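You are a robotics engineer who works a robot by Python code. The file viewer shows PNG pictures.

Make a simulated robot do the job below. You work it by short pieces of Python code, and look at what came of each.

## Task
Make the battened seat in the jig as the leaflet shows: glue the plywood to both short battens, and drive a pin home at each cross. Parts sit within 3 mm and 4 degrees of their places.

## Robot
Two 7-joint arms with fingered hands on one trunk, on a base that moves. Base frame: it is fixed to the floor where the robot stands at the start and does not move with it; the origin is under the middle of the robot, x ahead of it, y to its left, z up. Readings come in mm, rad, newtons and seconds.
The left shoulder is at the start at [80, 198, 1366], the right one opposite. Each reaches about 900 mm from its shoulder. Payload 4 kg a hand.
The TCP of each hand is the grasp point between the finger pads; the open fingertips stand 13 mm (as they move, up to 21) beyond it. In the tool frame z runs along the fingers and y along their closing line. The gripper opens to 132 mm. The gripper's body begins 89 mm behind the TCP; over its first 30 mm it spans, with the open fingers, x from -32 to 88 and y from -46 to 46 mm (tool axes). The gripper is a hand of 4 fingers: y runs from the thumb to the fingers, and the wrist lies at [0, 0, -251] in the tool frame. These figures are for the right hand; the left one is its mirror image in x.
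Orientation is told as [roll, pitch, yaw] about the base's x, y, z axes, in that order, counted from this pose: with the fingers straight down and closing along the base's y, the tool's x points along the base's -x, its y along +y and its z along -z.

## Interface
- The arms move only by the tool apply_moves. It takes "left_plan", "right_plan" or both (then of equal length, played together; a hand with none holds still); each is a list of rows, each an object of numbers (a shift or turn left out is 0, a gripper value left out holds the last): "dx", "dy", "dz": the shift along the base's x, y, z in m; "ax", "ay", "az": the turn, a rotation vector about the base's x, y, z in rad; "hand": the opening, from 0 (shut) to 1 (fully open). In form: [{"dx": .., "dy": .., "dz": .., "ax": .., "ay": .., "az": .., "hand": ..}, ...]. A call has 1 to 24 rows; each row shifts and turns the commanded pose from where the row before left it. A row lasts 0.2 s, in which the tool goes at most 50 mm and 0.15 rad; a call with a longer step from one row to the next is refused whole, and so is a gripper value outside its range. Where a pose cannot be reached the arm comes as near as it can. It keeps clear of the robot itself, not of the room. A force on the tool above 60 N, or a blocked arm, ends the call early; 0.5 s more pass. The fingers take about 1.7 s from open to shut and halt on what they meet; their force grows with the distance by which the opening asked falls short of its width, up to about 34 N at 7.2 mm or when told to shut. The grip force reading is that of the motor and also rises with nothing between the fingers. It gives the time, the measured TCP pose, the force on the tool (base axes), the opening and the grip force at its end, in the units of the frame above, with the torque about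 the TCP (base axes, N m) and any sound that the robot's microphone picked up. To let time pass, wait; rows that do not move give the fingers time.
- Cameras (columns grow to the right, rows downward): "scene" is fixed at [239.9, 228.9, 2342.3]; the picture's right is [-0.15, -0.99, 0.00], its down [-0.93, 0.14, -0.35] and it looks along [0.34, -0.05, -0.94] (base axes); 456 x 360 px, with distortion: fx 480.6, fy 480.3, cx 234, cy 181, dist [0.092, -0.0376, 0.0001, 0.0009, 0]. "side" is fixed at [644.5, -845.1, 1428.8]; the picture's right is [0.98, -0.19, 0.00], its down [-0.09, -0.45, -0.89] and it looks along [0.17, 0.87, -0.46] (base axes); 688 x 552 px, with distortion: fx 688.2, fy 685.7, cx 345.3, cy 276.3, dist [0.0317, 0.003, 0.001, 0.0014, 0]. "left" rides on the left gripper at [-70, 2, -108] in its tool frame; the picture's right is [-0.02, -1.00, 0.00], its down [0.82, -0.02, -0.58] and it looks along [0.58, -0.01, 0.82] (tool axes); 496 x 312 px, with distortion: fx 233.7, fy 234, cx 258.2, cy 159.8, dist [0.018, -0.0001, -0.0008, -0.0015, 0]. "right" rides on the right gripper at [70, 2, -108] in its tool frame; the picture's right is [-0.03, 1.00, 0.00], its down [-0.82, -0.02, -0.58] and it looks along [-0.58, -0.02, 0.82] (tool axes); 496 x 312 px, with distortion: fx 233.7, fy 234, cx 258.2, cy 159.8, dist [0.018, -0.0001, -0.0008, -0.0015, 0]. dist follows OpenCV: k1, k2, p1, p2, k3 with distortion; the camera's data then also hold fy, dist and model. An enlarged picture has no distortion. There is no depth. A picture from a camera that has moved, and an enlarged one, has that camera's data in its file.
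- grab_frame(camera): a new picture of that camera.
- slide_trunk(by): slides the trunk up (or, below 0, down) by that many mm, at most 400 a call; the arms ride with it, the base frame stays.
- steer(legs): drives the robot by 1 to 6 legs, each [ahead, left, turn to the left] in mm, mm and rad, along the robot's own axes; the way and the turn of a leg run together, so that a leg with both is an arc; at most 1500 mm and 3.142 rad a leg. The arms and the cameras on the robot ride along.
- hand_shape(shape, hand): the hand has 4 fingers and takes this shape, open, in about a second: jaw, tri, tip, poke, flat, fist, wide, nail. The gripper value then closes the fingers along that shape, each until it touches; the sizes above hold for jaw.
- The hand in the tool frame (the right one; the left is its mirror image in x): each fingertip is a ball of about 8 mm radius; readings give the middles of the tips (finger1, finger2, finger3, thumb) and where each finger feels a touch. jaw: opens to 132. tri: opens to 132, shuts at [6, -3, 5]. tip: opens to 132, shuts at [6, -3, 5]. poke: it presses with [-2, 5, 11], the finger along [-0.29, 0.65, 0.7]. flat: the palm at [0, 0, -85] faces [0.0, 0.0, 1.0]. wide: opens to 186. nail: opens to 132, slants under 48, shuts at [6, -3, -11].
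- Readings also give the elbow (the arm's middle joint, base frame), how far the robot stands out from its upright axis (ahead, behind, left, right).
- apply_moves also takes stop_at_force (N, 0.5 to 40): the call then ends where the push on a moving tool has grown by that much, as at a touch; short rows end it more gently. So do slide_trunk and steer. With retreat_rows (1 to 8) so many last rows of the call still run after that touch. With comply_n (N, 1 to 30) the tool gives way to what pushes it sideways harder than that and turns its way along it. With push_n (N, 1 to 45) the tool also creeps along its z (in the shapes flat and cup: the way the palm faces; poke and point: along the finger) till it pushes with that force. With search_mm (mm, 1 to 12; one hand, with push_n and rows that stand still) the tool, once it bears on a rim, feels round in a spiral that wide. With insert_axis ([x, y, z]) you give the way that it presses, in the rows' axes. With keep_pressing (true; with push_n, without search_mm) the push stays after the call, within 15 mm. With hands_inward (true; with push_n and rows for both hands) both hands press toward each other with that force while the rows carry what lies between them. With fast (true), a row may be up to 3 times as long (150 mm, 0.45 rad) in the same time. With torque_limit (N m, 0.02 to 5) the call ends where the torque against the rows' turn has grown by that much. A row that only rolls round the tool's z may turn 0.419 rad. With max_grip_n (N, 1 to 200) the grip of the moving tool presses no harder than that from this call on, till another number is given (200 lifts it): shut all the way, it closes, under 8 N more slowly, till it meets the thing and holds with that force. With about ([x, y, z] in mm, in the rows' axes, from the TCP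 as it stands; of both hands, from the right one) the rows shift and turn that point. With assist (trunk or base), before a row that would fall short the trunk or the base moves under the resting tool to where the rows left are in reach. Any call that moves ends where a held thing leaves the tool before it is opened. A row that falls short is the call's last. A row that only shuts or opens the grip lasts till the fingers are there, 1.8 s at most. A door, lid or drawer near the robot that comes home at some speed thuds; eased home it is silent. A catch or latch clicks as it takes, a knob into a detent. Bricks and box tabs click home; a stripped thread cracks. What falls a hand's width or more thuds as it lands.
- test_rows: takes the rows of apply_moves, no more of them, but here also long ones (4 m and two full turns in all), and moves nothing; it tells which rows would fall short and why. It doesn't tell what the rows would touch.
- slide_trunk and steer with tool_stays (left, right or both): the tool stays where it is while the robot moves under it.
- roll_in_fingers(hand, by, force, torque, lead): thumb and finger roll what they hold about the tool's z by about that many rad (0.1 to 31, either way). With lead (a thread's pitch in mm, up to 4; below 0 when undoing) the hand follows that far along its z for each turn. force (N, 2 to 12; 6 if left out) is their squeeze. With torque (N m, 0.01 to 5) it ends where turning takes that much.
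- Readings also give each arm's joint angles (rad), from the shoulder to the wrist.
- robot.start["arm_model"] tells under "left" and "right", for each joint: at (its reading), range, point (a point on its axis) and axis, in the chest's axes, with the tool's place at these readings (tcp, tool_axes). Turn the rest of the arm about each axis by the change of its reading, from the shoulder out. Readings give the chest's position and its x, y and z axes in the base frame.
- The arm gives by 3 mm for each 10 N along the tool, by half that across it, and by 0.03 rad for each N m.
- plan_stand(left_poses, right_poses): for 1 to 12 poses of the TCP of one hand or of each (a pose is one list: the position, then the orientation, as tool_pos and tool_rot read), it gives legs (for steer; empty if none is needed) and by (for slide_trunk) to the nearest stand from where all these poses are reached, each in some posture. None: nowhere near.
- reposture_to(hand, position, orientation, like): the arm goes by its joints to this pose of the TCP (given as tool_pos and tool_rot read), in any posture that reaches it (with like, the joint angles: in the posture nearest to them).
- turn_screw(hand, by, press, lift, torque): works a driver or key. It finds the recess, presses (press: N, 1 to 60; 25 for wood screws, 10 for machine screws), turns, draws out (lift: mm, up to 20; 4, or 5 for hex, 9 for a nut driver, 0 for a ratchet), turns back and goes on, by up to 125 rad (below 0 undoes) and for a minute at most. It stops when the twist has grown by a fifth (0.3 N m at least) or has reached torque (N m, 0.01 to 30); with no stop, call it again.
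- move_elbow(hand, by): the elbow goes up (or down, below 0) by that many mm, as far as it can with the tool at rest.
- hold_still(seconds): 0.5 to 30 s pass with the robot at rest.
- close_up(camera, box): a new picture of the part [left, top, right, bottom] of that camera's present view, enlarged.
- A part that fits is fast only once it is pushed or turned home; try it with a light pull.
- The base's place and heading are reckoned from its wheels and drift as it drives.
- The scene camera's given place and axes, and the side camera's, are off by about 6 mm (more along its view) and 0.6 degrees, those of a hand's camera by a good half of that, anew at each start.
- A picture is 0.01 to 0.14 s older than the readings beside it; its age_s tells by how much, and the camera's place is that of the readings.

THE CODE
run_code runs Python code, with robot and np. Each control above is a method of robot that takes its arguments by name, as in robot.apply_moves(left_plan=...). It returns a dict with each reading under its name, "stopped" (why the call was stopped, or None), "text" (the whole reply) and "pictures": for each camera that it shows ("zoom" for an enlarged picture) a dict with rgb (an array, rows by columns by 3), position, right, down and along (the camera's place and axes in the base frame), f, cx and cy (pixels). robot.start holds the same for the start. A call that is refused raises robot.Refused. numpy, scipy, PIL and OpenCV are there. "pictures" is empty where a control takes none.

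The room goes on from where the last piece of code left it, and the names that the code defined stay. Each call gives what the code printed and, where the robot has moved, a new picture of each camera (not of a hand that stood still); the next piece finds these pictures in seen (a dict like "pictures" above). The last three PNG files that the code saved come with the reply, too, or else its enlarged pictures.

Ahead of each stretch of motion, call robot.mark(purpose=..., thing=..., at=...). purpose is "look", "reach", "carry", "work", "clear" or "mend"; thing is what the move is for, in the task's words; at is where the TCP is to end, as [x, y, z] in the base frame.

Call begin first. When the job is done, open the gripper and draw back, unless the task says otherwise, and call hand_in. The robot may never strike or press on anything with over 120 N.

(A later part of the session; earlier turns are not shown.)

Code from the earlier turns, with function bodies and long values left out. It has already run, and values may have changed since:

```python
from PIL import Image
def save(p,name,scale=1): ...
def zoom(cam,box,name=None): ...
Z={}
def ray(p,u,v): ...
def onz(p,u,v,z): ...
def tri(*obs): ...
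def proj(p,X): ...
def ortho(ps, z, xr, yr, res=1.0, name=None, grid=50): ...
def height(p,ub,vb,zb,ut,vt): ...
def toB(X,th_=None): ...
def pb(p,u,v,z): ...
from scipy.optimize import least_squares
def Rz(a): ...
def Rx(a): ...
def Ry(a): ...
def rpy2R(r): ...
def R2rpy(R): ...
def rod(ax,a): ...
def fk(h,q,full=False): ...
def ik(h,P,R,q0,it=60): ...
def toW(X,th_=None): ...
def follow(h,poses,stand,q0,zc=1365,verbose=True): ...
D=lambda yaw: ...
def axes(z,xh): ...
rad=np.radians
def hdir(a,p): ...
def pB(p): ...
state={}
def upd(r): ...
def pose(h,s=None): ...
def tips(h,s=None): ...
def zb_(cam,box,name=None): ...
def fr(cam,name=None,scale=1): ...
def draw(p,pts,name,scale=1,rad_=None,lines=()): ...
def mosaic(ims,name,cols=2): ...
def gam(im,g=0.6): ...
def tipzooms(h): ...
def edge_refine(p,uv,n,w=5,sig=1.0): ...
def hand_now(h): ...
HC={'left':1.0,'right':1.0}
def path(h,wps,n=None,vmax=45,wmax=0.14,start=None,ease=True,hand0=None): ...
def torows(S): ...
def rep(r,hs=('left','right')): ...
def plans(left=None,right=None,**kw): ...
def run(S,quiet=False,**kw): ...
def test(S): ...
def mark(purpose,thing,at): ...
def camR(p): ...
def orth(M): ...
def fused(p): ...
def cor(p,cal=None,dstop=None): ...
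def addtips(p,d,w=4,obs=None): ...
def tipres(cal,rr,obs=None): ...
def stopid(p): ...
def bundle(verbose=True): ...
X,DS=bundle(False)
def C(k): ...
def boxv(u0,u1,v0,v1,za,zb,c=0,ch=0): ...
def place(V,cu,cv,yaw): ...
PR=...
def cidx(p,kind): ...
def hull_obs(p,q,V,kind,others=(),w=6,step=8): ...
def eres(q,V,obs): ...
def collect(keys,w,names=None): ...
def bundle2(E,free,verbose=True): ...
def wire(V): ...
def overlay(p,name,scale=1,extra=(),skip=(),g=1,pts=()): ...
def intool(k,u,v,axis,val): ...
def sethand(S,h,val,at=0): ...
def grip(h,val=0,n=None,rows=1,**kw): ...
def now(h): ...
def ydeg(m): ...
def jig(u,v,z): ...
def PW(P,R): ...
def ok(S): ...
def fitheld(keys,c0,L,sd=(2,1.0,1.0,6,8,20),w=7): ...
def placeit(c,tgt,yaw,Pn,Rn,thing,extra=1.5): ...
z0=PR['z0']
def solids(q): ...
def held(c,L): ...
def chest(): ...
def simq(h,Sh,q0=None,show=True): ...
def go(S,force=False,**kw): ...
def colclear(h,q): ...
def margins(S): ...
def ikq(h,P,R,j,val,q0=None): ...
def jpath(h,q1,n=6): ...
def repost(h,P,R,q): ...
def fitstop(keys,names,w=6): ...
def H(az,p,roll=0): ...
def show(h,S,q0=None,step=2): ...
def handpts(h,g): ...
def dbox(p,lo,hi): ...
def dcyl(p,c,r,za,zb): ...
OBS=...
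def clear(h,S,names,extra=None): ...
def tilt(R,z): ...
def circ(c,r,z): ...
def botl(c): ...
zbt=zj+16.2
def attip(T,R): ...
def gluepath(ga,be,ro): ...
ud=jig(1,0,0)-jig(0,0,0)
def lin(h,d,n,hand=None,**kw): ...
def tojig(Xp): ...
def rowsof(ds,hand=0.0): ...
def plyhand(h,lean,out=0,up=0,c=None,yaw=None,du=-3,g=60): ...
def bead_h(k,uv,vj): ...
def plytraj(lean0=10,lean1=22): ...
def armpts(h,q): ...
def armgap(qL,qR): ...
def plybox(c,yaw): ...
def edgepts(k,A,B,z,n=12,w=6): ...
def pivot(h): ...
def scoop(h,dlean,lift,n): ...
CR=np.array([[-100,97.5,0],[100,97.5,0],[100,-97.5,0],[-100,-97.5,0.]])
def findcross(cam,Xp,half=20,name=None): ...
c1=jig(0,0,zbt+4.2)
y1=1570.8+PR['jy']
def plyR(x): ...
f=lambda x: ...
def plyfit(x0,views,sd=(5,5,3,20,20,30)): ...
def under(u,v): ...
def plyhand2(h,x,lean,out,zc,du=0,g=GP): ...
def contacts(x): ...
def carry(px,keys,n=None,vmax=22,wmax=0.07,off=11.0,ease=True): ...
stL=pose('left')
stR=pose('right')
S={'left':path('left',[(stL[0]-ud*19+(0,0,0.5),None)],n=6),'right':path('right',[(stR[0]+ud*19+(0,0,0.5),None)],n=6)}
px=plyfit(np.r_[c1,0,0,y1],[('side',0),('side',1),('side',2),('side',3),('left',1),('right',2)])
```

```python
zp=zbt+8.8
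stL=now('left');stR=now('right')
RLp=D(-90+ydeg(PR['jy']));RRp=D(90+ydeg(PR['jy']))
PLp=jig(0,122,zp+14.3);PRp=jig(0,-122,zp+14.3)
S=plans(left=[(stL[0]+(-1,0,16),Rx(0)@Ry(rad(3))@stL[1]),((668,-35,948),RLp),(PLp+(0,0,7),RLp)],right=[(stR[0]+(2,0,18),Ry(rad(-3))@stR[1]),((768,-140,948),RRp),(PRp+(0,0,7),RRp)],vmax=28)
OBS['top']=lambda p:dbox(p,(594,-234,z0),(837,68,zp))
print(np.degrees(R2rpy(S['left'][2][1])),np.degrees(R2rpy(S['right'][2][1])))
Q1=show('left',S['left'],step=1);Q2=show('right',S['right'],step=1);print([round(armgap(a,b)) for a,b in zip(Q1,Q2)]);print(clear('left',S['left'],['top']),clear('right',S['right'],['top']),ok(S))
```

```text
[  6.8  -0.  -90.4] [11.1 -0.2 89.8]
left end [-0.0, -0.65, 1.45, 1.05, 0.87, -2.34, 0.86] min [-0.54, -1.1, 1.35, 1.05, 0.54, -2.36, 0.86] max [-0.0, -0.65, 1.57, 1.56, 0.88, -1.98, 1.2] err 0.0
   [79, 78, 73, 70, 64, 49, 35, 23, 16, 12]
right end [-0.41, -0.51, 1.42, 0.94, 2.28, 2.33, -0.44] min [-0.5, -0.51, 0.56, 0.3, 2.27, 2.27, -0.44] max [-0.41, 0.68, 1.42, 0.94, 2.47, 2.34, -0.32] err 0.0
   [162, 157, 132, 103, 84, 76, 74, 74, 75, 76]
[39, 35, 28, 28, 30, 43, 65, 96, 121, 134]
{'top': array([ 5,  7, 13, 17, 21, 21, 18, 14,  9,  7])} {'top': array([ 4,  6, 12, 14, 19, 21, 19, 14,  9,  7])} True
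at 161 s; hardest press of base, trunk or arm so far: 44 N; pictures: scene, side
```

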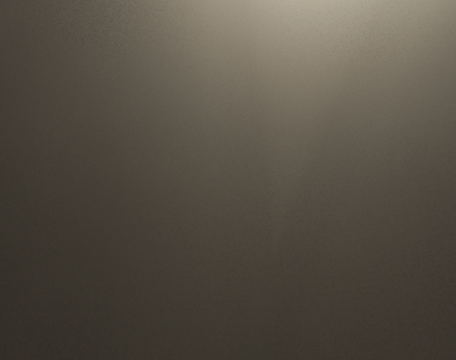

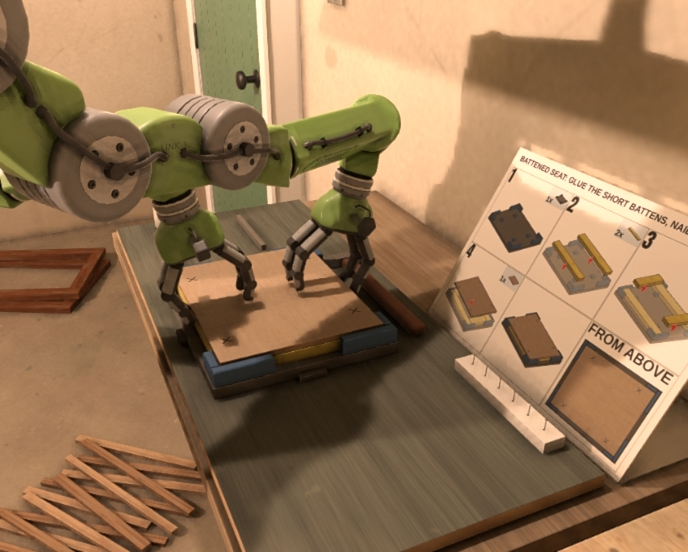

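```python
PLp=jig(14,114,zp+14.3)
S=plans(left=[(stL[0]+(-1,0,16),Ry(rad(3))@stL[1]),((675,-38,946),RLp),(PLp+(0,0,5),RLp)],right=[(stR[0]+(2,0,18),Ry(rad(-3))@stR[1]),((768,-140,948),RRp),(PRp+(0,0,5),RRp)],vmax=28)
mark('reach','plywood',PLp)
r=go(S,force=True)
if r and not r['stopped']:
    mark('work','plywood',PLp)
    r=upd(robot.apply_moves(left_plan=[{}]*14,right_plan=[{}]*14,push_n=18));rep(r)
    px=plyfit(np.r_[c1,0,0,y1],[('side',0),('side',1),('side',2),('side',3)])
```

```text
left end [-0.03, -0.58, 1.43, 0.99, 0.86, -2.33, 0.87] min [-0.54, -1.1, 1.35, 0.99, 0.54, -2.35, 0.87] max [-0.03, -0.58, 1.56, 1.56, 0.88, -1.98, 1.19] err 0.0
  column clearance 16
MARGIN left
right end [-0.41, -0.51, 1.41, 0.94, 2.29, 2.32, -0.43] min [-0.5, -0.51, 0.56, 0.3, 2.27, 2.27, -0.43] max [-0.41, 0.68, 1.41, 0.94, 2.47, 2.34, -0.32] err 0.0
  column clearance 74
t 164.4 stopped None
left [732.3  26.9 932.9] rpy [  0.4   0.1 -90.9] F [0.5 0.3 0.9] T [0.03, 0.0, 0.03] gap 78.8 grip 0.0 q [-0.04, -0.538, 1.325, 1.093, 0.899, -2.389, 0.925]
right [ 708.4 -206.5  928.4] rpy [ 0.7  0.1 89.5] F [0.7 0.8 2.1] T [0.02, -0.04, 0.02] gap 79.8 grip 0.0 q [-0.408, -0.517, 1.388, 0.965, 2.276, 2.344, -0.452]
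  > right_touch: [-, -, [-19.6, -49.5, 13.9], -]
  > left joints allow a turn about the tool's z of: [4.189, -2.094]
  > right joints allow a turn about the tool's z of: [3.84, -2.618]
  > hardest press of base, trunk or arm so far: 44 N
  > stops so far: 3
t 167.7 stopped None
left [731.7  28.  928.9] rpy [  0.2   0.6 -91. ] F [ 0.8 -0.8 17. ] T [0.16, 0.5, 0.03] gap 79.9 grip 0.0 q [-0.042, -0.515, 1.307, 1.073, 0.885, -2.377, 0.916]
right [ 710.7 -206.8  928.1] rpy [ 0.1 -0.2 89.5] F [-1.4  0.3 16.9] T [0.17, -0.15, 0.02] gap 80.3 grip 0.1 q [-0.405, -0.51, 1.37, 0.976, 2.29, 2.323, -0.44]
  > left_mean force: [0.88, -0.32, 16.05]
  > left_touch: [[-19.5, 50.4, 14.4], -, [16.7, -50.0, 14.5], -]
  > right_mean force: [-0.42, -0.36, 16.64]
  > right_touch: [[18.3, 50.1, 14.4], [-17.8, 51.3, 14.3], [-17.7, -50.7, 14.2], -]
  > left joints allow a turn about the tool's z of: [4.189, -2.269]
  > right joints allow a turn about the tool's z of: [3.84, -2.618]
  > hardest press of base, trunk or arm so far: 44 N
  > stops so far: 3
miss side 2
ply [ 715.5  -82.6  908.8    1.8    0.  1559.5] [('side', 0, [0.0, -0.0]), ('side', 1, [0.0, 0.0]), ('side', 3, [-0.0, 0.0])]
at 168 s; hardest press of base, trunk or arm so far: 44 N; pictures: scene, right, left, side, 449_zoom.png, 451_zoom.png, 453_zoom.png
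```

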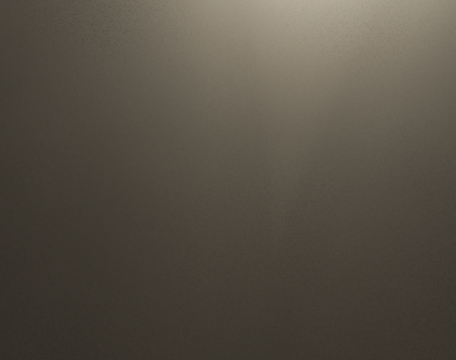

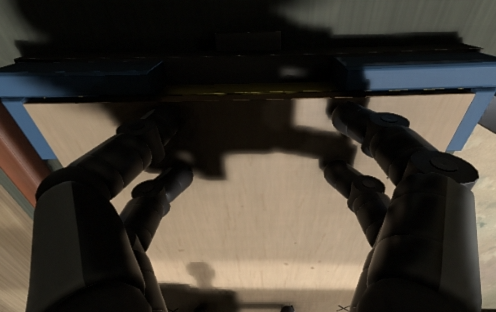

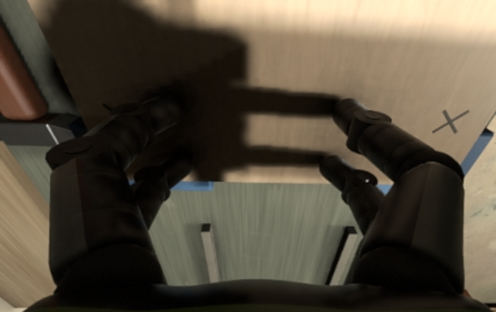

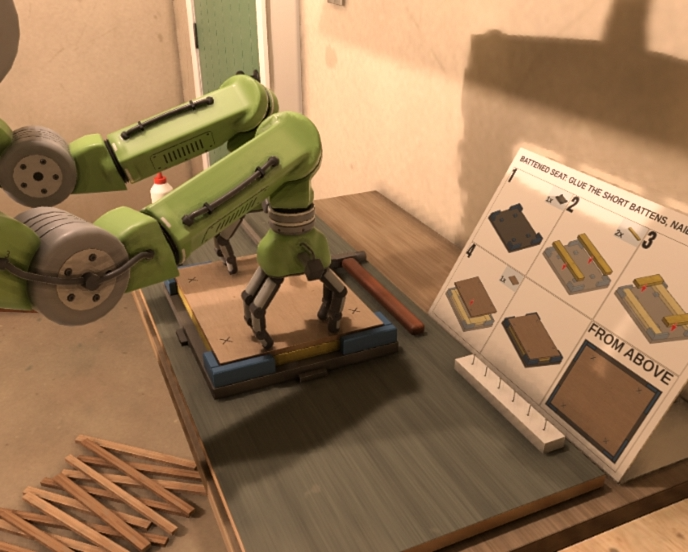

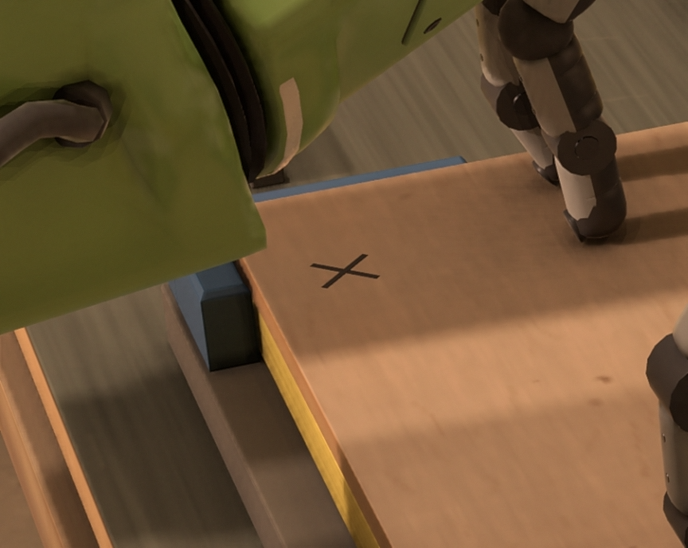

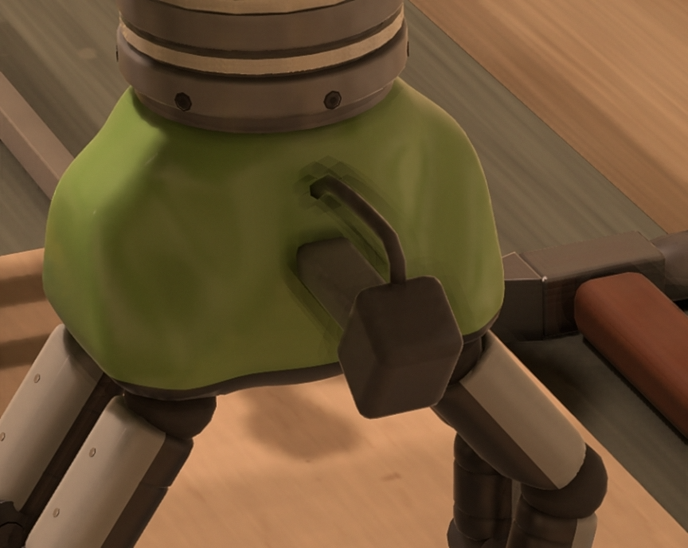

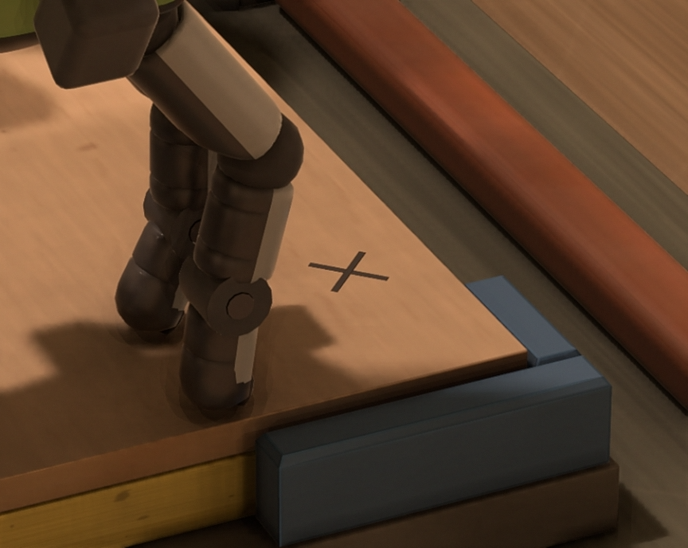

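```python
zp=913.0;PX=px.copy();CROSS=np.array([PX[:3]+plyR(PX)@(c_+(0,0,4.2)) for c_ in CR]);print(CROSS)
Z['s40']=zb_('side',[335,262,445,350],'a.png');Z['L50']=zb_('left',[0,30,130,170],'b.png')
def hammerV(hp):
    hu,hv,hy,hw,hh,hl,fl,pl,hs=hp
    P=lambda V:place(V,hu,hv,hy)
    return [P(boxv(-hw/2,hw/2,-hl,-hs/2,z0,z0+hh)),P(boxv(-22,fl-15,-hs/2,hs/2,z0+hh/2-hs/2,z0+hh/2+hs/2)),P(boxv(fl-15,fl,-9,9,z0+hh/2-9,z0+hh/2+9)),P(boxv(-pl,-22,-hs/2,hs/2,z0+hh/2-9,z0+hh/2+9))]
hp=[895,40,-10,26,20,275,47,42,19]
ims=[]
for k in('s7','s40','R16','L20','L25','L50'):
    q=dict(C(k));q['rgb']=gam(q['rgb'],0.75);draw(q,[],'c.png',688/q['rgb'].shape[1],lines=sum([wire(V) for V in hammerV(hp)],[]));ims.append(np.array(Image.open('c.png')))
mosaic(ims,'c.png')
```

```text
[[ 616.9 -181.5  912.9]
 [ 619.2   18.5  913.2]
 [ 814.1   16.3  913.2]
 [ 811.9 -183.7  912.9]]
at 168 s; hardest press of base, trunk or arm so far: 44 N; pictures: a.png, b.png, c.png
```

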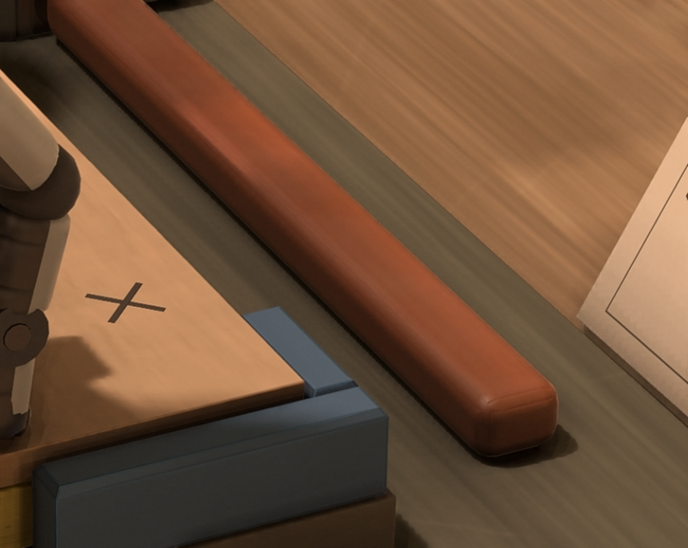

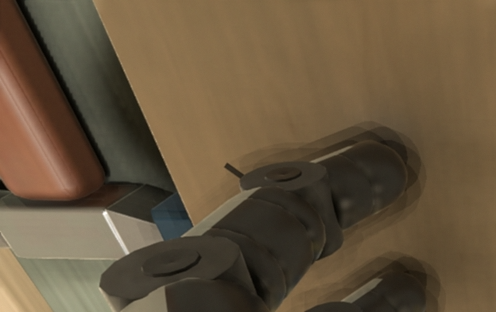

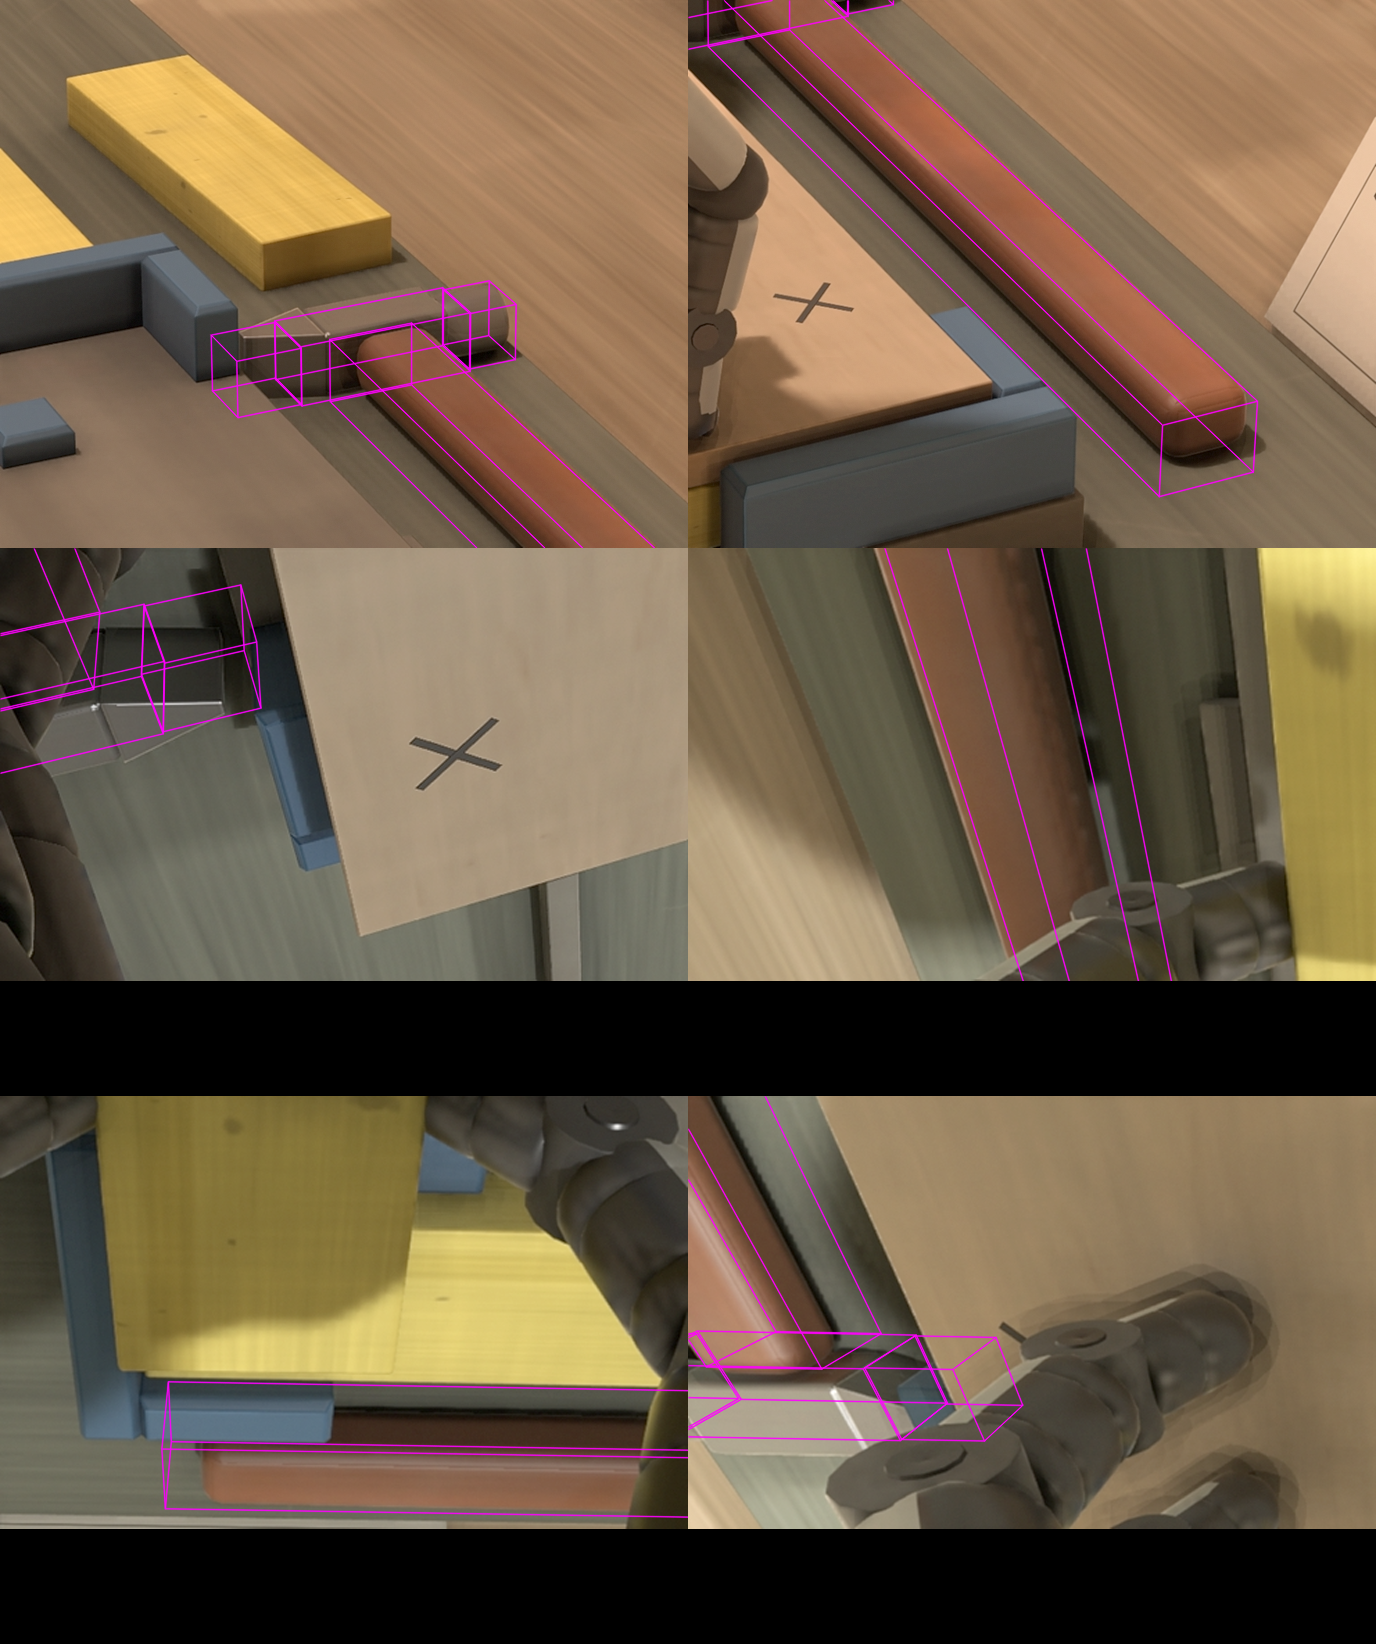

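```python
stL=now('left');stR=now('right')
RH=Rz(-0.011)@Ry(rad(-3))@D(-90);print(RH[:,2])
S=plans(left=[(stL[0]+(6,-2,20),None),((850,-45,948),RH),((897,-64,918),RH)],right=[(stR[0]+(4,-4,22),None),((790,-290,962),D(70)),((850,-345,955),D(55))],vmax=35)
sethand(S,'left',38/132,at=2)
print(clear('left',S['left'],['top']))
mark('reach','hammer',(898,-64,885))
r=go(S,force=True)
mark('reach','pin',(915,-341,900))
r=upd(robot.hand_shape(shape='tip',hand='right'));HC['right']=1.0;rep(r);print(state['right_fingertips'])
Z['R17']=fr('right','a.png',2);Z['L51']=fr('left','b.png',2);Z['s41']=zb_('side',[370,270,550,414],'c.png')
```

```text
[ 0.1 -0.  -1. ]
{'top': array([ 1, 16, 20, 20, 20, 19, 12, 14, 17])}
left end [-0.2, 0.33, 0.79, 0.59, 0.67, -2.03, 0.86] min [-0.2, -0.51, 0.79, 0.59, 0.67, -2.42, 0.86] max [-0.04, 0.33, 1.35, 1.07, 0.92, -2.03, 0.98] err 0.0
  column clearance 20
right end [-0.02, 0.07, 1.1, 0.66, 2.29, 2.31, -0.22] min [-0.4, -0.5, 1.1, 0.66, 2.22, 2.31, -0.48] max [-0.02, 0.07, 1.44, 0.96, 2.29, 2.42, -0.22] err 0.001
  column clearance 49
t 170.4 stopped None
left [897.5 -66.4 908.4] rpy [  3.2  -0.7 -90.4] F [ 0.3 -0.4 -0.2] T [-0.02, -0.0, 0.0] gap 36.9 grip 0.2 q [-0.197, 0.29, 0.824, 0.597, 0.677, -2.025, 0.866]
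right [ 849.  -346.2  945.7] rpy [ 0.6  0.2 55.1] F [ 0.2 -0.1  0.4] T [0.0, 0.01, 0.02] gap 81.0 grip 0.1 q [-0.016, 0.031, 1.143, 0.644, 2.3, 2.307, -0.22]
  > left joints allow a turn about the tool's z of: [4.014, -2.269]
  > right joints allow a turn about the tool's z of: [3.665, -2.967]
  > hardest press of base, trunk or arm so far: 44 N
  > stops so far: 3
t 171.3 stopped None
left [897.8 -66.3 907.9] rpy [  3.2  -0.7 -90.4] F [-0.8  0.6 -0.1] T [-0.01, 0.0, 0.03] gap 36.9 grip 0.0 q [-0.197, 0.291, 0.82, 0.595, 0.675, -2.023, 0.864]
right [ 848.9 -346.2  945.7] rpy [ 0.6  0.2 55.1] F [-0.8 -0.1  1. ] T [0.0, 0.01, 0.01] gap 131.7 grip 0.1 q [-0.016, 0.031, 1.143, 0.644, 2.3, 2.307, -0.22]
  > hardest press of base, trunk or arm so far: 44 N
  > stops so far: 3
[[17.4, 74.4, 4.6], [-18.0, 74.5, 4.5], [-18.0, -74.3, 5.5], [18.8, -74.5, 5.6]]
at 171 s; hardest press of base, trunk or arm so far: 44 N; pictures: scene, right, left, side, a.png, b.png, c.png
```

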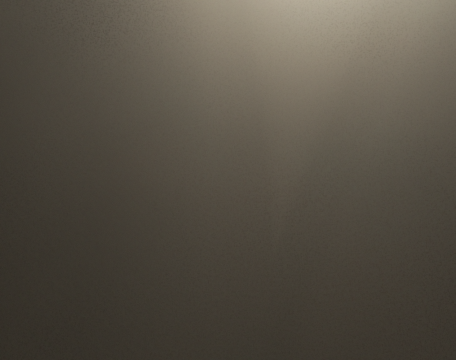

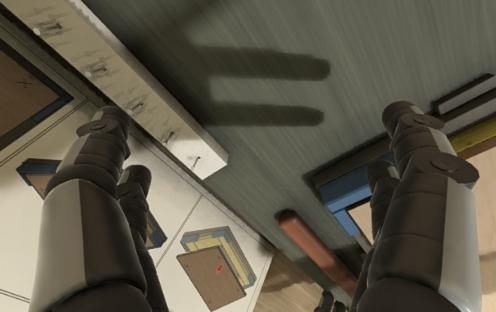

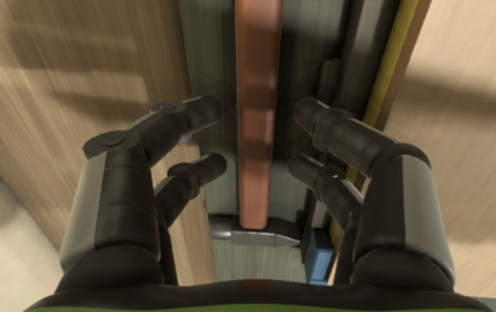

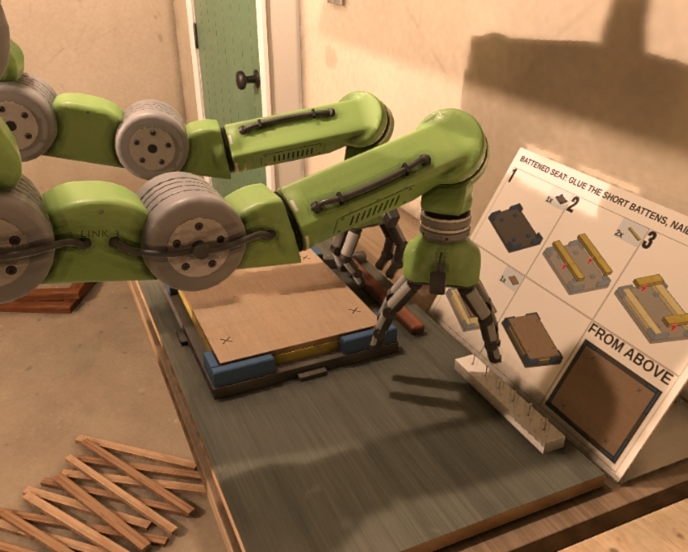

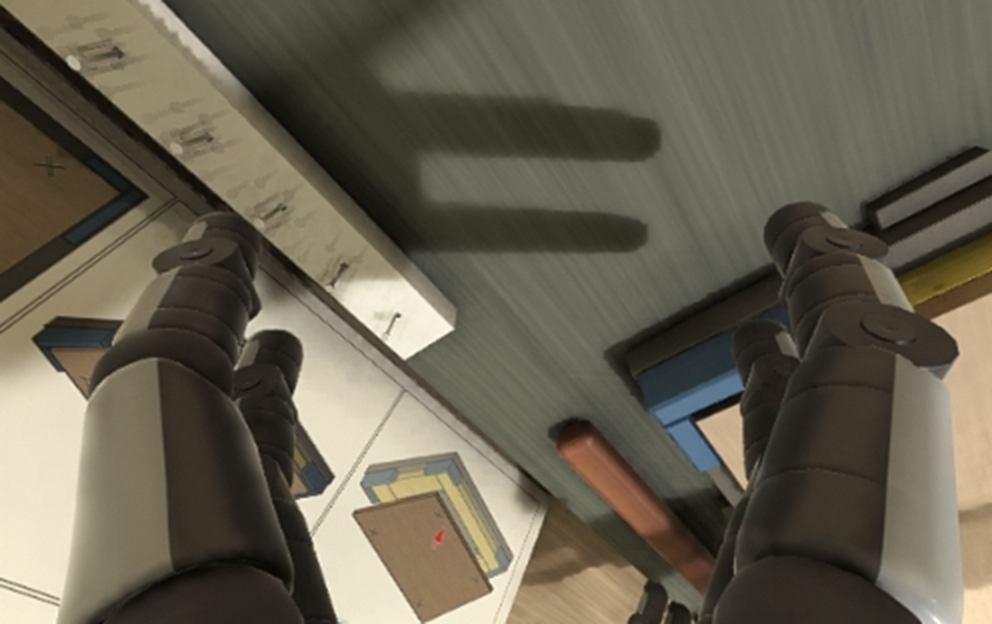

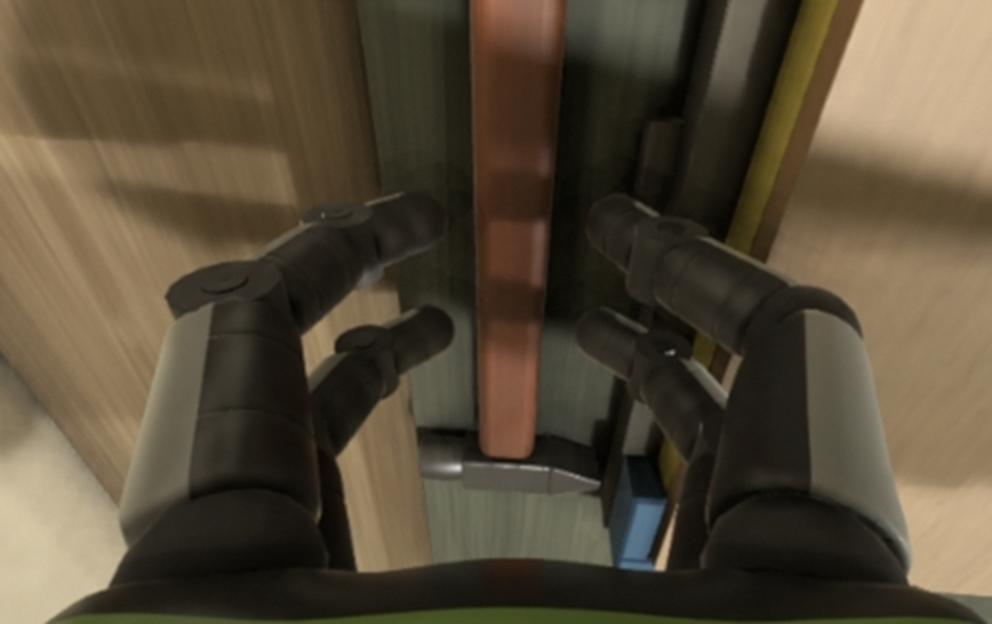

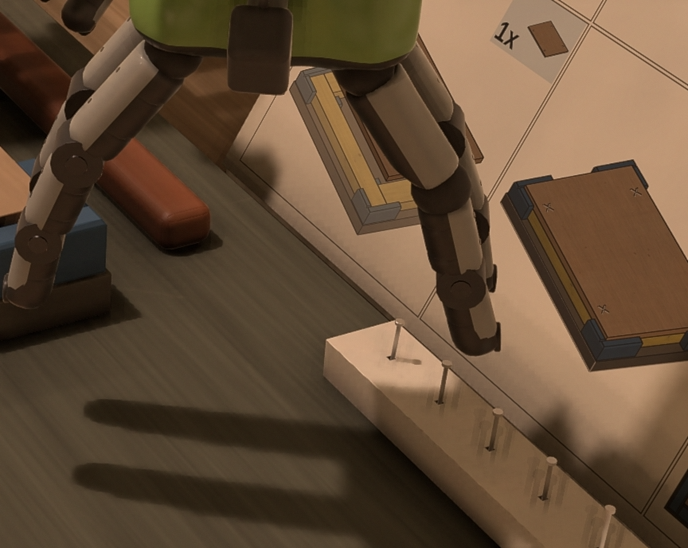

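```python
Z['L52']=zb_('left',[195,195,315,265],'a.png');Z['L53']=zb_('left',[190,0,330,120])
q=C('L51');zh=z0+13.5
for y,(a,b) in ((4,(472.5,566)),(220,(475,551)),(430,(478.5,537))):
    e1,_=edge_refine(Z['L51'],(a/2,y/2),(1,0),2);e2,_=edge_refine(Z['L51'],(b/2,y/2),(1,0),2);A_=onz(q,*e1,zh);B_=onz(q,*e2,zh);print((A_+B_)/2,np.linalg.norm(A_-B_))
print(fused(Z['L51'])[0])
```

```text
[ 899.5 -133.   882.8] 23.47510036741895
[900.7 -77.5 882.8] 24.070396748235012
[901.5  17.4 882.8] 23.96519263281768
[897.8 -66.3 907.9]
at 171 s; hardest press of base, trunk or arm so far: 44 N; pictures: a.png
```

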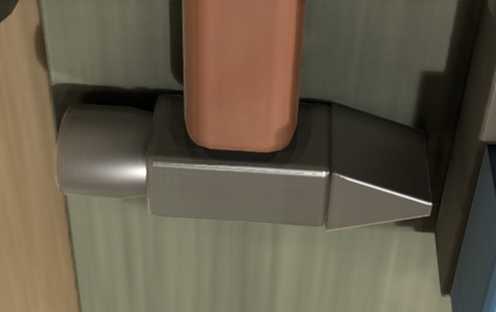

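```python
q=C('L52');print('face',onz(q,57,152,z0+9.7),'neck',onz(q,150,150,z0+9.7),'rim',onz(q,75,103,z0+9.7),onz(q,68,194,z0+9.7),'peen',onz(q,431,209,z0+19),'head',onz(q,240,166,z0+19.3),onz(q,240,221,z0+19.3))
FACE0=onz(q,57,150,z0+9.7)
stL=fused(Z['L52']);stR=now('right')
RH=Rz(-0.013)@Ry(rad(-3))@D(-90);GH=np.array([900.6,-64,z0+11.6])-RH@np.array([0,0,5.]);print(GH)
S=plans(left=[(GH+(0,0,14),RH),(GH,RH)],right=[((872,-343,935),D(55))],vmax=10)
S['left']=path('left',[(GH+(0,0,14),RH),(GH,RH)],start=stL,n=len(S['right'])-1);sethand(S,'right',20/132)
mark('reach','hammer',GH)
r=go(S)
if r and not r['stopped'] and np.linalg.norm(state['left_contact_force'])<6:
    r=grip('left',0,200);rep(r,('right',));print(state['left_fingertips'],state['right_fingertips'])
Z['R18']=fr('right','a.png',2);Z['s42']=zb_('side',[370,270,550,414],'c.png')
```

```text
face [943.4  43.9 879. ] neck [922.   41.3 879. ] rim [937.7  27.3 879. ] [942.3  58.8 879. ] peen [859.7  43.8 888.3] head [901.1  32.9 888.6] [900.9  51.6 888.6]
[900.3 -64.  885.9]
left end [-0.2, 0.34, 0.73, 0.58, 0.62, -1.94, 0.82] min [-0.2, 0.3, 0.73, 0.58, 0.62, -2.02, 0.82] max [-0.2, 0.34, 0.81, 0.59, 0.67, -1.94, 0.86] err 0.0
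  column clearance 132
right end [-0.02, 0.16, 1.01, 0.61, 2.35, 2.22, -0.15] min [-0.02, 0.04, 1.01, 0.61, 2.3, 2.22, -0.22] max [-0.02, 0.16, 1.13, 0.64, 2.35, 2.3, -0.15] err 0.001
  column clearance 102
t 173.4 stopped None
left [900.4 -62.1 886.8] rpy [  2.9   0.3 -90.9] F [0.6 0.1 0. ] T [0.0, 0.0, -0.03] gap 37.0 grip 0.0 q [-0.199, 0.332, 0.744, 0.576, 0.621, -1.95, 0.819]
right [ 871.6 -341.8  936.5] rpy [ 0.1  0.3 54.8] F [-0.  -0.2  0.5] T [0.02, -0.01, 0.02] gap 23.0 grip 0.0 q [-0.026, 0.148, 1.021, 0.611, 2.342, 2.232, -0.157]
  > left joints allow a turn about the tool's z of: [3.84, -2.269]
  > right joints allow a turn about the tool's z of: [3.316, -2.967]
  > hardest press of base, trunk or arm so far: 44 N
  > stops so far: 3
t 174.9 stopped None
left [901.7 -62.3 885.1] rpy [  2.9   0.3 -90.9] F [0.4 0.7 0.7] T [-0.06, 0.01, -0.01] gap 19.8 grip 33.9 q [-0.199, 0.33, 0.742, 0.576, 0.621, -1.95, 0.817]
  > left_mean force: [0.11, -0.06, 0.03]
  > left_touch: [[-18.4, 13.8, 3.9], [18.3, 12.5, 3.9], [18.0, -11.6, 4.3], [-18.6, -11.1, 5.0]]
  > right_mean force: [-0.11, 0.1, -0.07]
  > left joints allow a turn about the tool's z of: [3.84, -2.269]
  > hardest press of base, trunk or arm so far: 44 N
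  > stops so far: 3
t 174.9 stopped None
right [ 871.7 -341.8  936.5] rpy [ 0.1  0.3 54.8] F [ 0.1 -0.5 -0.1] T [-0.01, 0.03, 0.01] gap 19.6 grip 0.0 q [-0.026, 0.148, 1.023, 0.611, 2.342, 2.232, -0.157]
  > left_mean force: [0.11, -0.06, 0.03]
  > left_touch: [[-18.4, 13.8, 3.9], [18.3, 12.5, 3.9], [18.0, -11.6, 4.3], [-18.6, -11.1, 5.0]]
  > right_mean force: [-0.11, 0.1, -0.07]
  > left joints allow a turn about the tool's z of: [3.84, -2.269]
  > hardest press of base, trunk or arm so far: 44 N
  > stops so far: 3
[[-18.4, 17.0, 4.8], [17.2, 16.6, 4.5], [18.3, -15.9, 4.0], [-18.1, -15.2, 4.3]] [[18.3, 17.6, 4.6], [-18.6, 18.3, 4.8], [-18.2, -17.7, 5.3], [17.5, -19.0, 4.8]]
at 175 s; hardest press of base, trunk or arm so far: 44 N; pictures: scene, right, left, side, a.png, c.png
```

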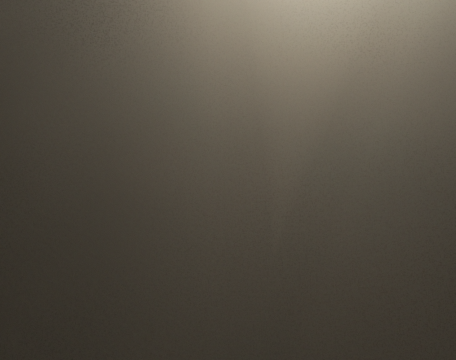

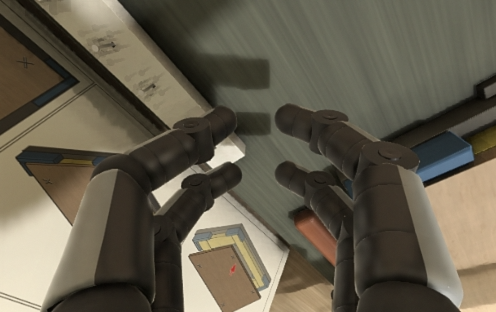

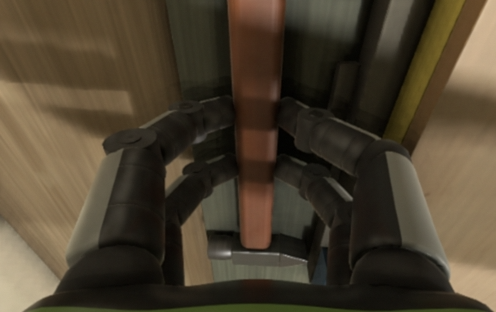

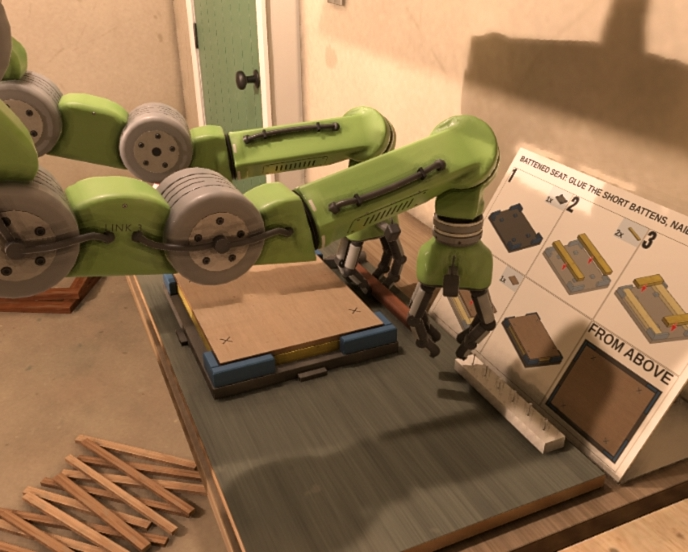

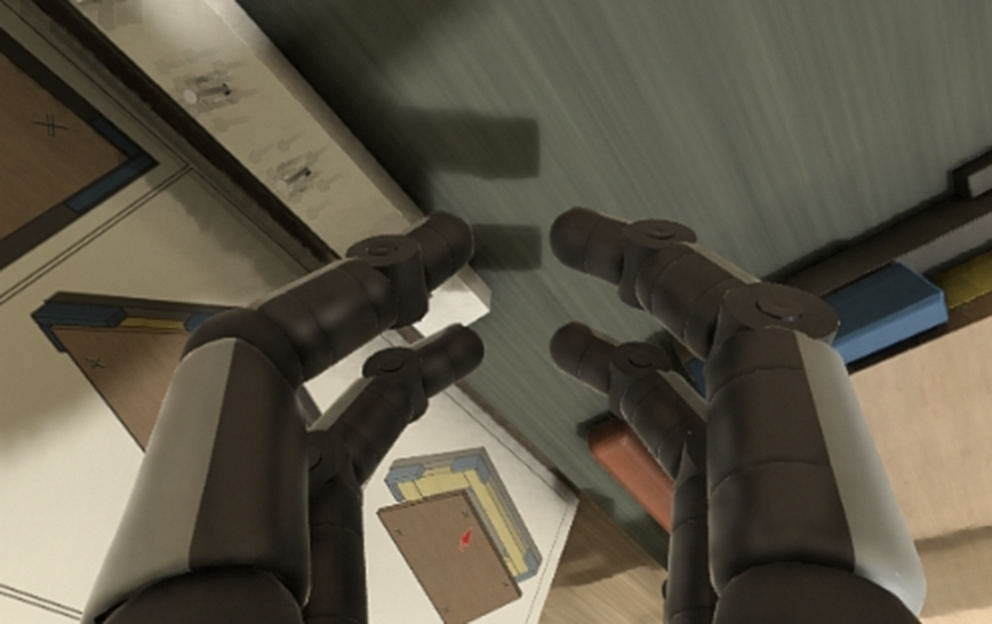

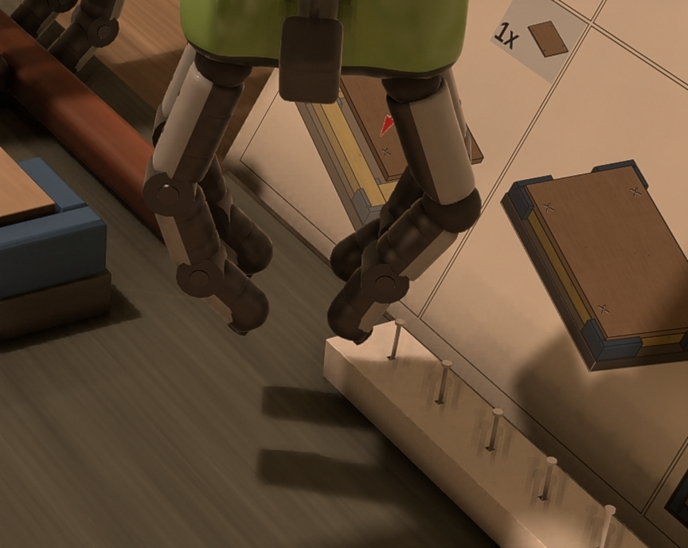

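```python
Z['L54']=zb_('left',[195,215,315,290]);GH_=fused(Z['L54'])
q=C('L54');faceT=GH_[1].T@(FACE0-GH_[0]);print(GH_[0],faceT)
RP=D(90);PAIR=np.array([18,0,5.])
PINS=np.array([X['p%d'%i] for i in range(1,7)]);print(PINS)
def atpair(T,R=RP): return (np.array(T,float)-R@PAIR,R)
pre=atpair(PINS[0]+(0,0,31))
S={'right':path('right',[((895,-330,930),D(78)),pre],start=now('right'),vmax=20)};sethand(S,'right',12/132)
print(clear('right',S['right'],['leaflet']))
mark('reach','pin',atpair(PINS[0]+(0,0,10))[0])
r=go(S)
Z['R19']=zb_('right',[205,60,311,150],'a.png');Z['s43']=zb_('side',[425,315,535,403],'b.png')
draw(C('R19'),[PINS[0],PINS[0]+(0,0,15.5),PINS[1],PINS[1]+(0,0,15.5)],'a.png',2)
```

```text
[901.3 -62.9 884.9] [106.7  40.1   8.4]
[[ 914.8 -340.8  884.5]
 [ 914.4 -370.6  884.5]
 [ 914.  -400.6  884.5]
 [ 913.6 -430.7  884.5]
 [ 913.1 -460.8  884.5]
 [ 912.6 -490.8  884.5]]
{'leaflet': array([63, 63, 58, 52, 44, 35, 27, 23])}
right end [-0.06, 0.41, 0.83, 0.42, 2.46, 2.03, -0.62] min [-0.06, 0.16, 0.83, 0.42, 2.35, 2.03, -0.62] max [-0.03, 0.41, 1.01, 0.61, 2.46, 2.23, -0.15] err 0.001
  column clearance 120
t 177.5 stopped None
right [ 914.7 -323.   920.9] rpy [-0.1 -0.1 89.8] F [-0.3 -0.3  0.6] T [0.02, -0.03, -0.02] gap 11.3 grip 0.1 q [-0.056, 0.396, 0.834, 0.44, 2.456, 2.047, -0.627]
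  > left_touch: [[-17.9, 12.4, 4.6], [17.7, 12.1, 4.2], [17.6, -11.7, 5.1], [-18.3, -10.8, 4.4]]
  > right joints allow a turn about the tool's z of: [3.665, -2.443]
  > hardest press of base, trunk or arm so far: 44 N
  > stops so far: 3
at 178 s; hardest press of base, trunk or arm so far: 44 N; pictures: scene, right, side, b.png, a.png
```

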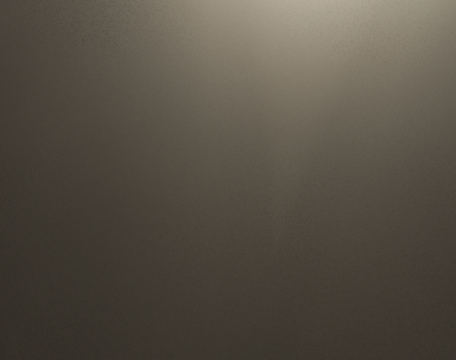

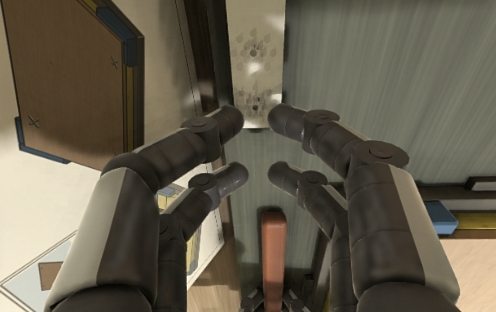

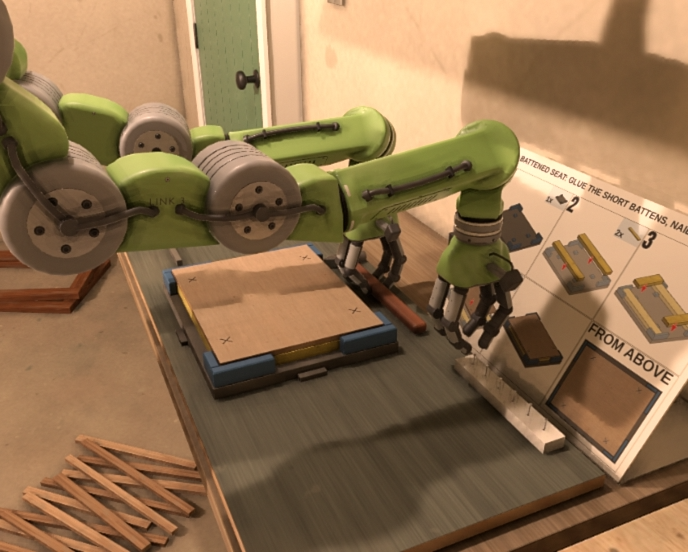

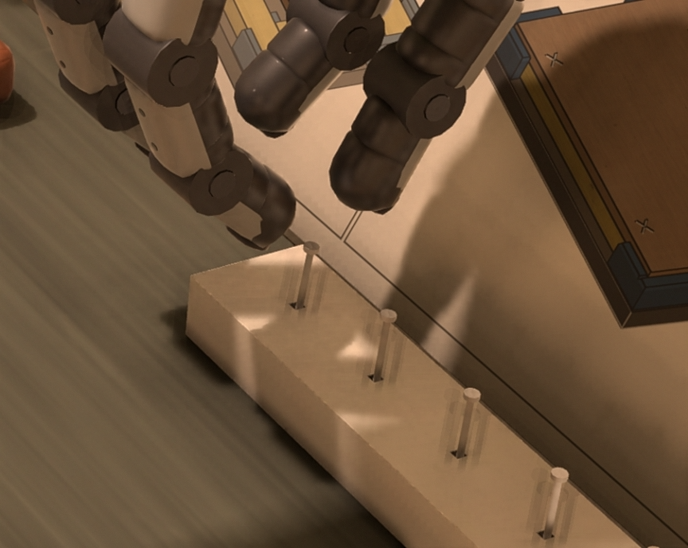

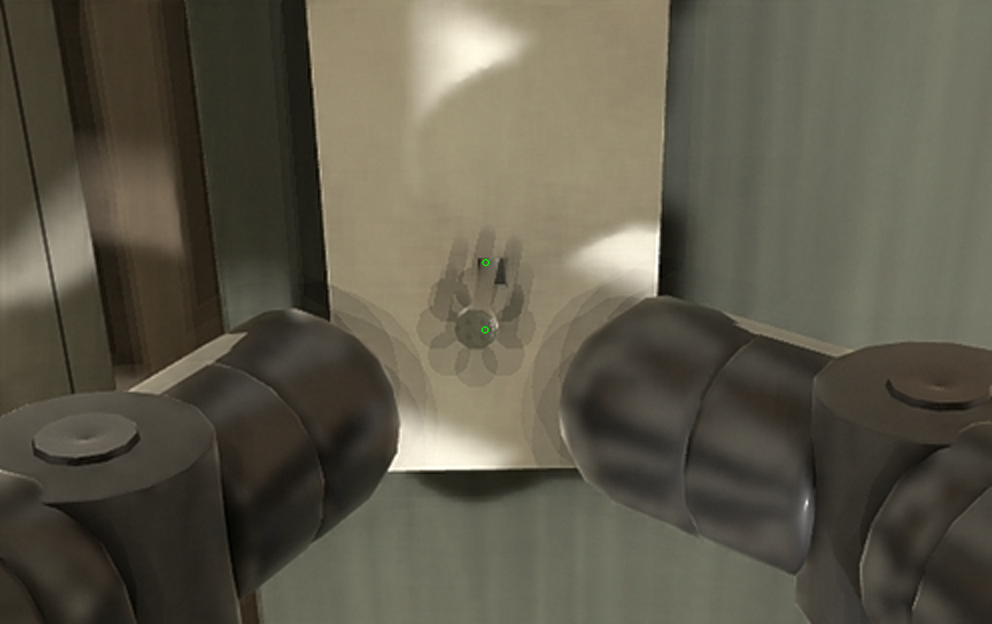

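```python
o=[]
addtips(Z['R19'],{3:[(146,155),(170,163),(190,181),(199,205),(195,232)],0:[(335,148),(312,154),(291,172),(281,196),(284,222),(296,243)]},3,o)
q=C('R19');Pn,Rn=q['toolf']
for i in(0,3):
    rays=[ray(q,*e) for p,j,e in o if j==i];t0=Z['R19']['tips'][i]
    f=lambda x:np.r_[[(np.linalg.norm(np.cross(Pn+Rn@x-oo,d))-8.1)/0.15 for oo,d in rays],(x[2]-5)/0.3]
    print(i,t0,least_squares(f,t0).x)
hd,e=tri((q,238.5,164),(C('s43'),311,247));print(hd,e,'in tool',Rn.T@(hd-Pn),Rn.T@(onz(q,238.5,164,900)-Pn),'hole',Rn.T@(onz(q,246,136,884.5)-Pn),Pn)
```

```text
0 [17.4 13.5  4.9] [18.7 14.1  5. ]
3 [ 18.3 -13.6   5. ] [ 18.4 -14.5   5. ]
[ 915.7 -341.5  900.5] [0.5, 0.5] in tool [19.1 -0.8 21. ] [18.5 -0.5 21.6] hole [17.4  0.8 37.1] [ 915.  -322.4  921.6]
at 178 s; hardest press of base, trunk or arm so far: 44 N; pictures: none, as the robot has not moved
```

```python
S={'right':path('right',[(Pn+(0,0,-21.3),Rn)],start=(Pn,Rn),n=5)}
r=go(S)
if r and not r['stopped']:
    r=grip('right',0,200);print(state['right_fingertips'])
Z['R20']=zb_('right',[205,70,311,150],'a.png');Z['s44']=zb_('side',[425,315,535,403],'b.png')
```

```text
right end [-0.06, 0.42, 0.76, 0.44, 2.49, 1.97, -0.58] min [-0.06, 0.41, 0.76, 0.44, 2.46, 1.97, -0.62] max [-0.06, 0.42, 0.82, 0.44, 2.49, 2.04, -0.58] err 0.0
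  column clearance 157
t 178.9 stopped None
right [ 914.9 -324.3  901. ] rpy [-0.1  0.  89.8] F [-1.1  0.9  0.2] T [-0.0, 0.02, -0.03] gap 11.3 grip 0.1 q [-0.056, 0.408, 0.77, 0.447, 2.491, 1.984, -0.593]
  > left_touch: [[-18.3, 13.7, 4.2], [18.7, 11.7, 5.0], [17.9, -11.6, 4.7], [-18.3, -11.4, 3.5]]
  > right_touch: [[18.8, 12.2, 14.8], -, -, -]
  > right joints allow a turn about the tool's z of: [3.665, -2.443]
  > hardest press of base, trunk or arm so far: 44 N
  > stops so far: 3
t 179.7 stopped None
right [ 914.5 -324.2  901.1] rpy [-0.1  0.  89.8] F [0.9 0.4 2.7] T [-0.03, -0.03, 0.03] gap 0.6 grip 5.2 q [-0.056, 0.407, 0.77, 0.449, 2.489, 1.984, -0.593]
  > left_mean force: [0.01, -0.23, 0.03]
  > left_touch: [[-18.3, 13.1, 3.7], [18.2, 11.9, 3.1], [18.1, -11.9, 4.2], [-18.8, -10.9, 3.3]]
  > right_mean force: [-0.14, -0.09, 1.72]
  > right_touch: [[18.6, 2.0, 5.6], -, -, [18.5, -13.0, 15.2]]
  > right joints allow a turn about the tool's z of: [3.665, -2.443]
  > hardest press of base, trunk or arm so far: 44 N
  > stops so far: 3
[[18.7, 8.1, 5.2], [-17.6, 6.4, 4.7], [-18.6, -6.3, 4.3], [18.0, -11.4, 5.2]]
at 180 s; hardest press of base, trunk or arm so far: 44 N; pictures: scene, right, side, a.png, b.png
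```

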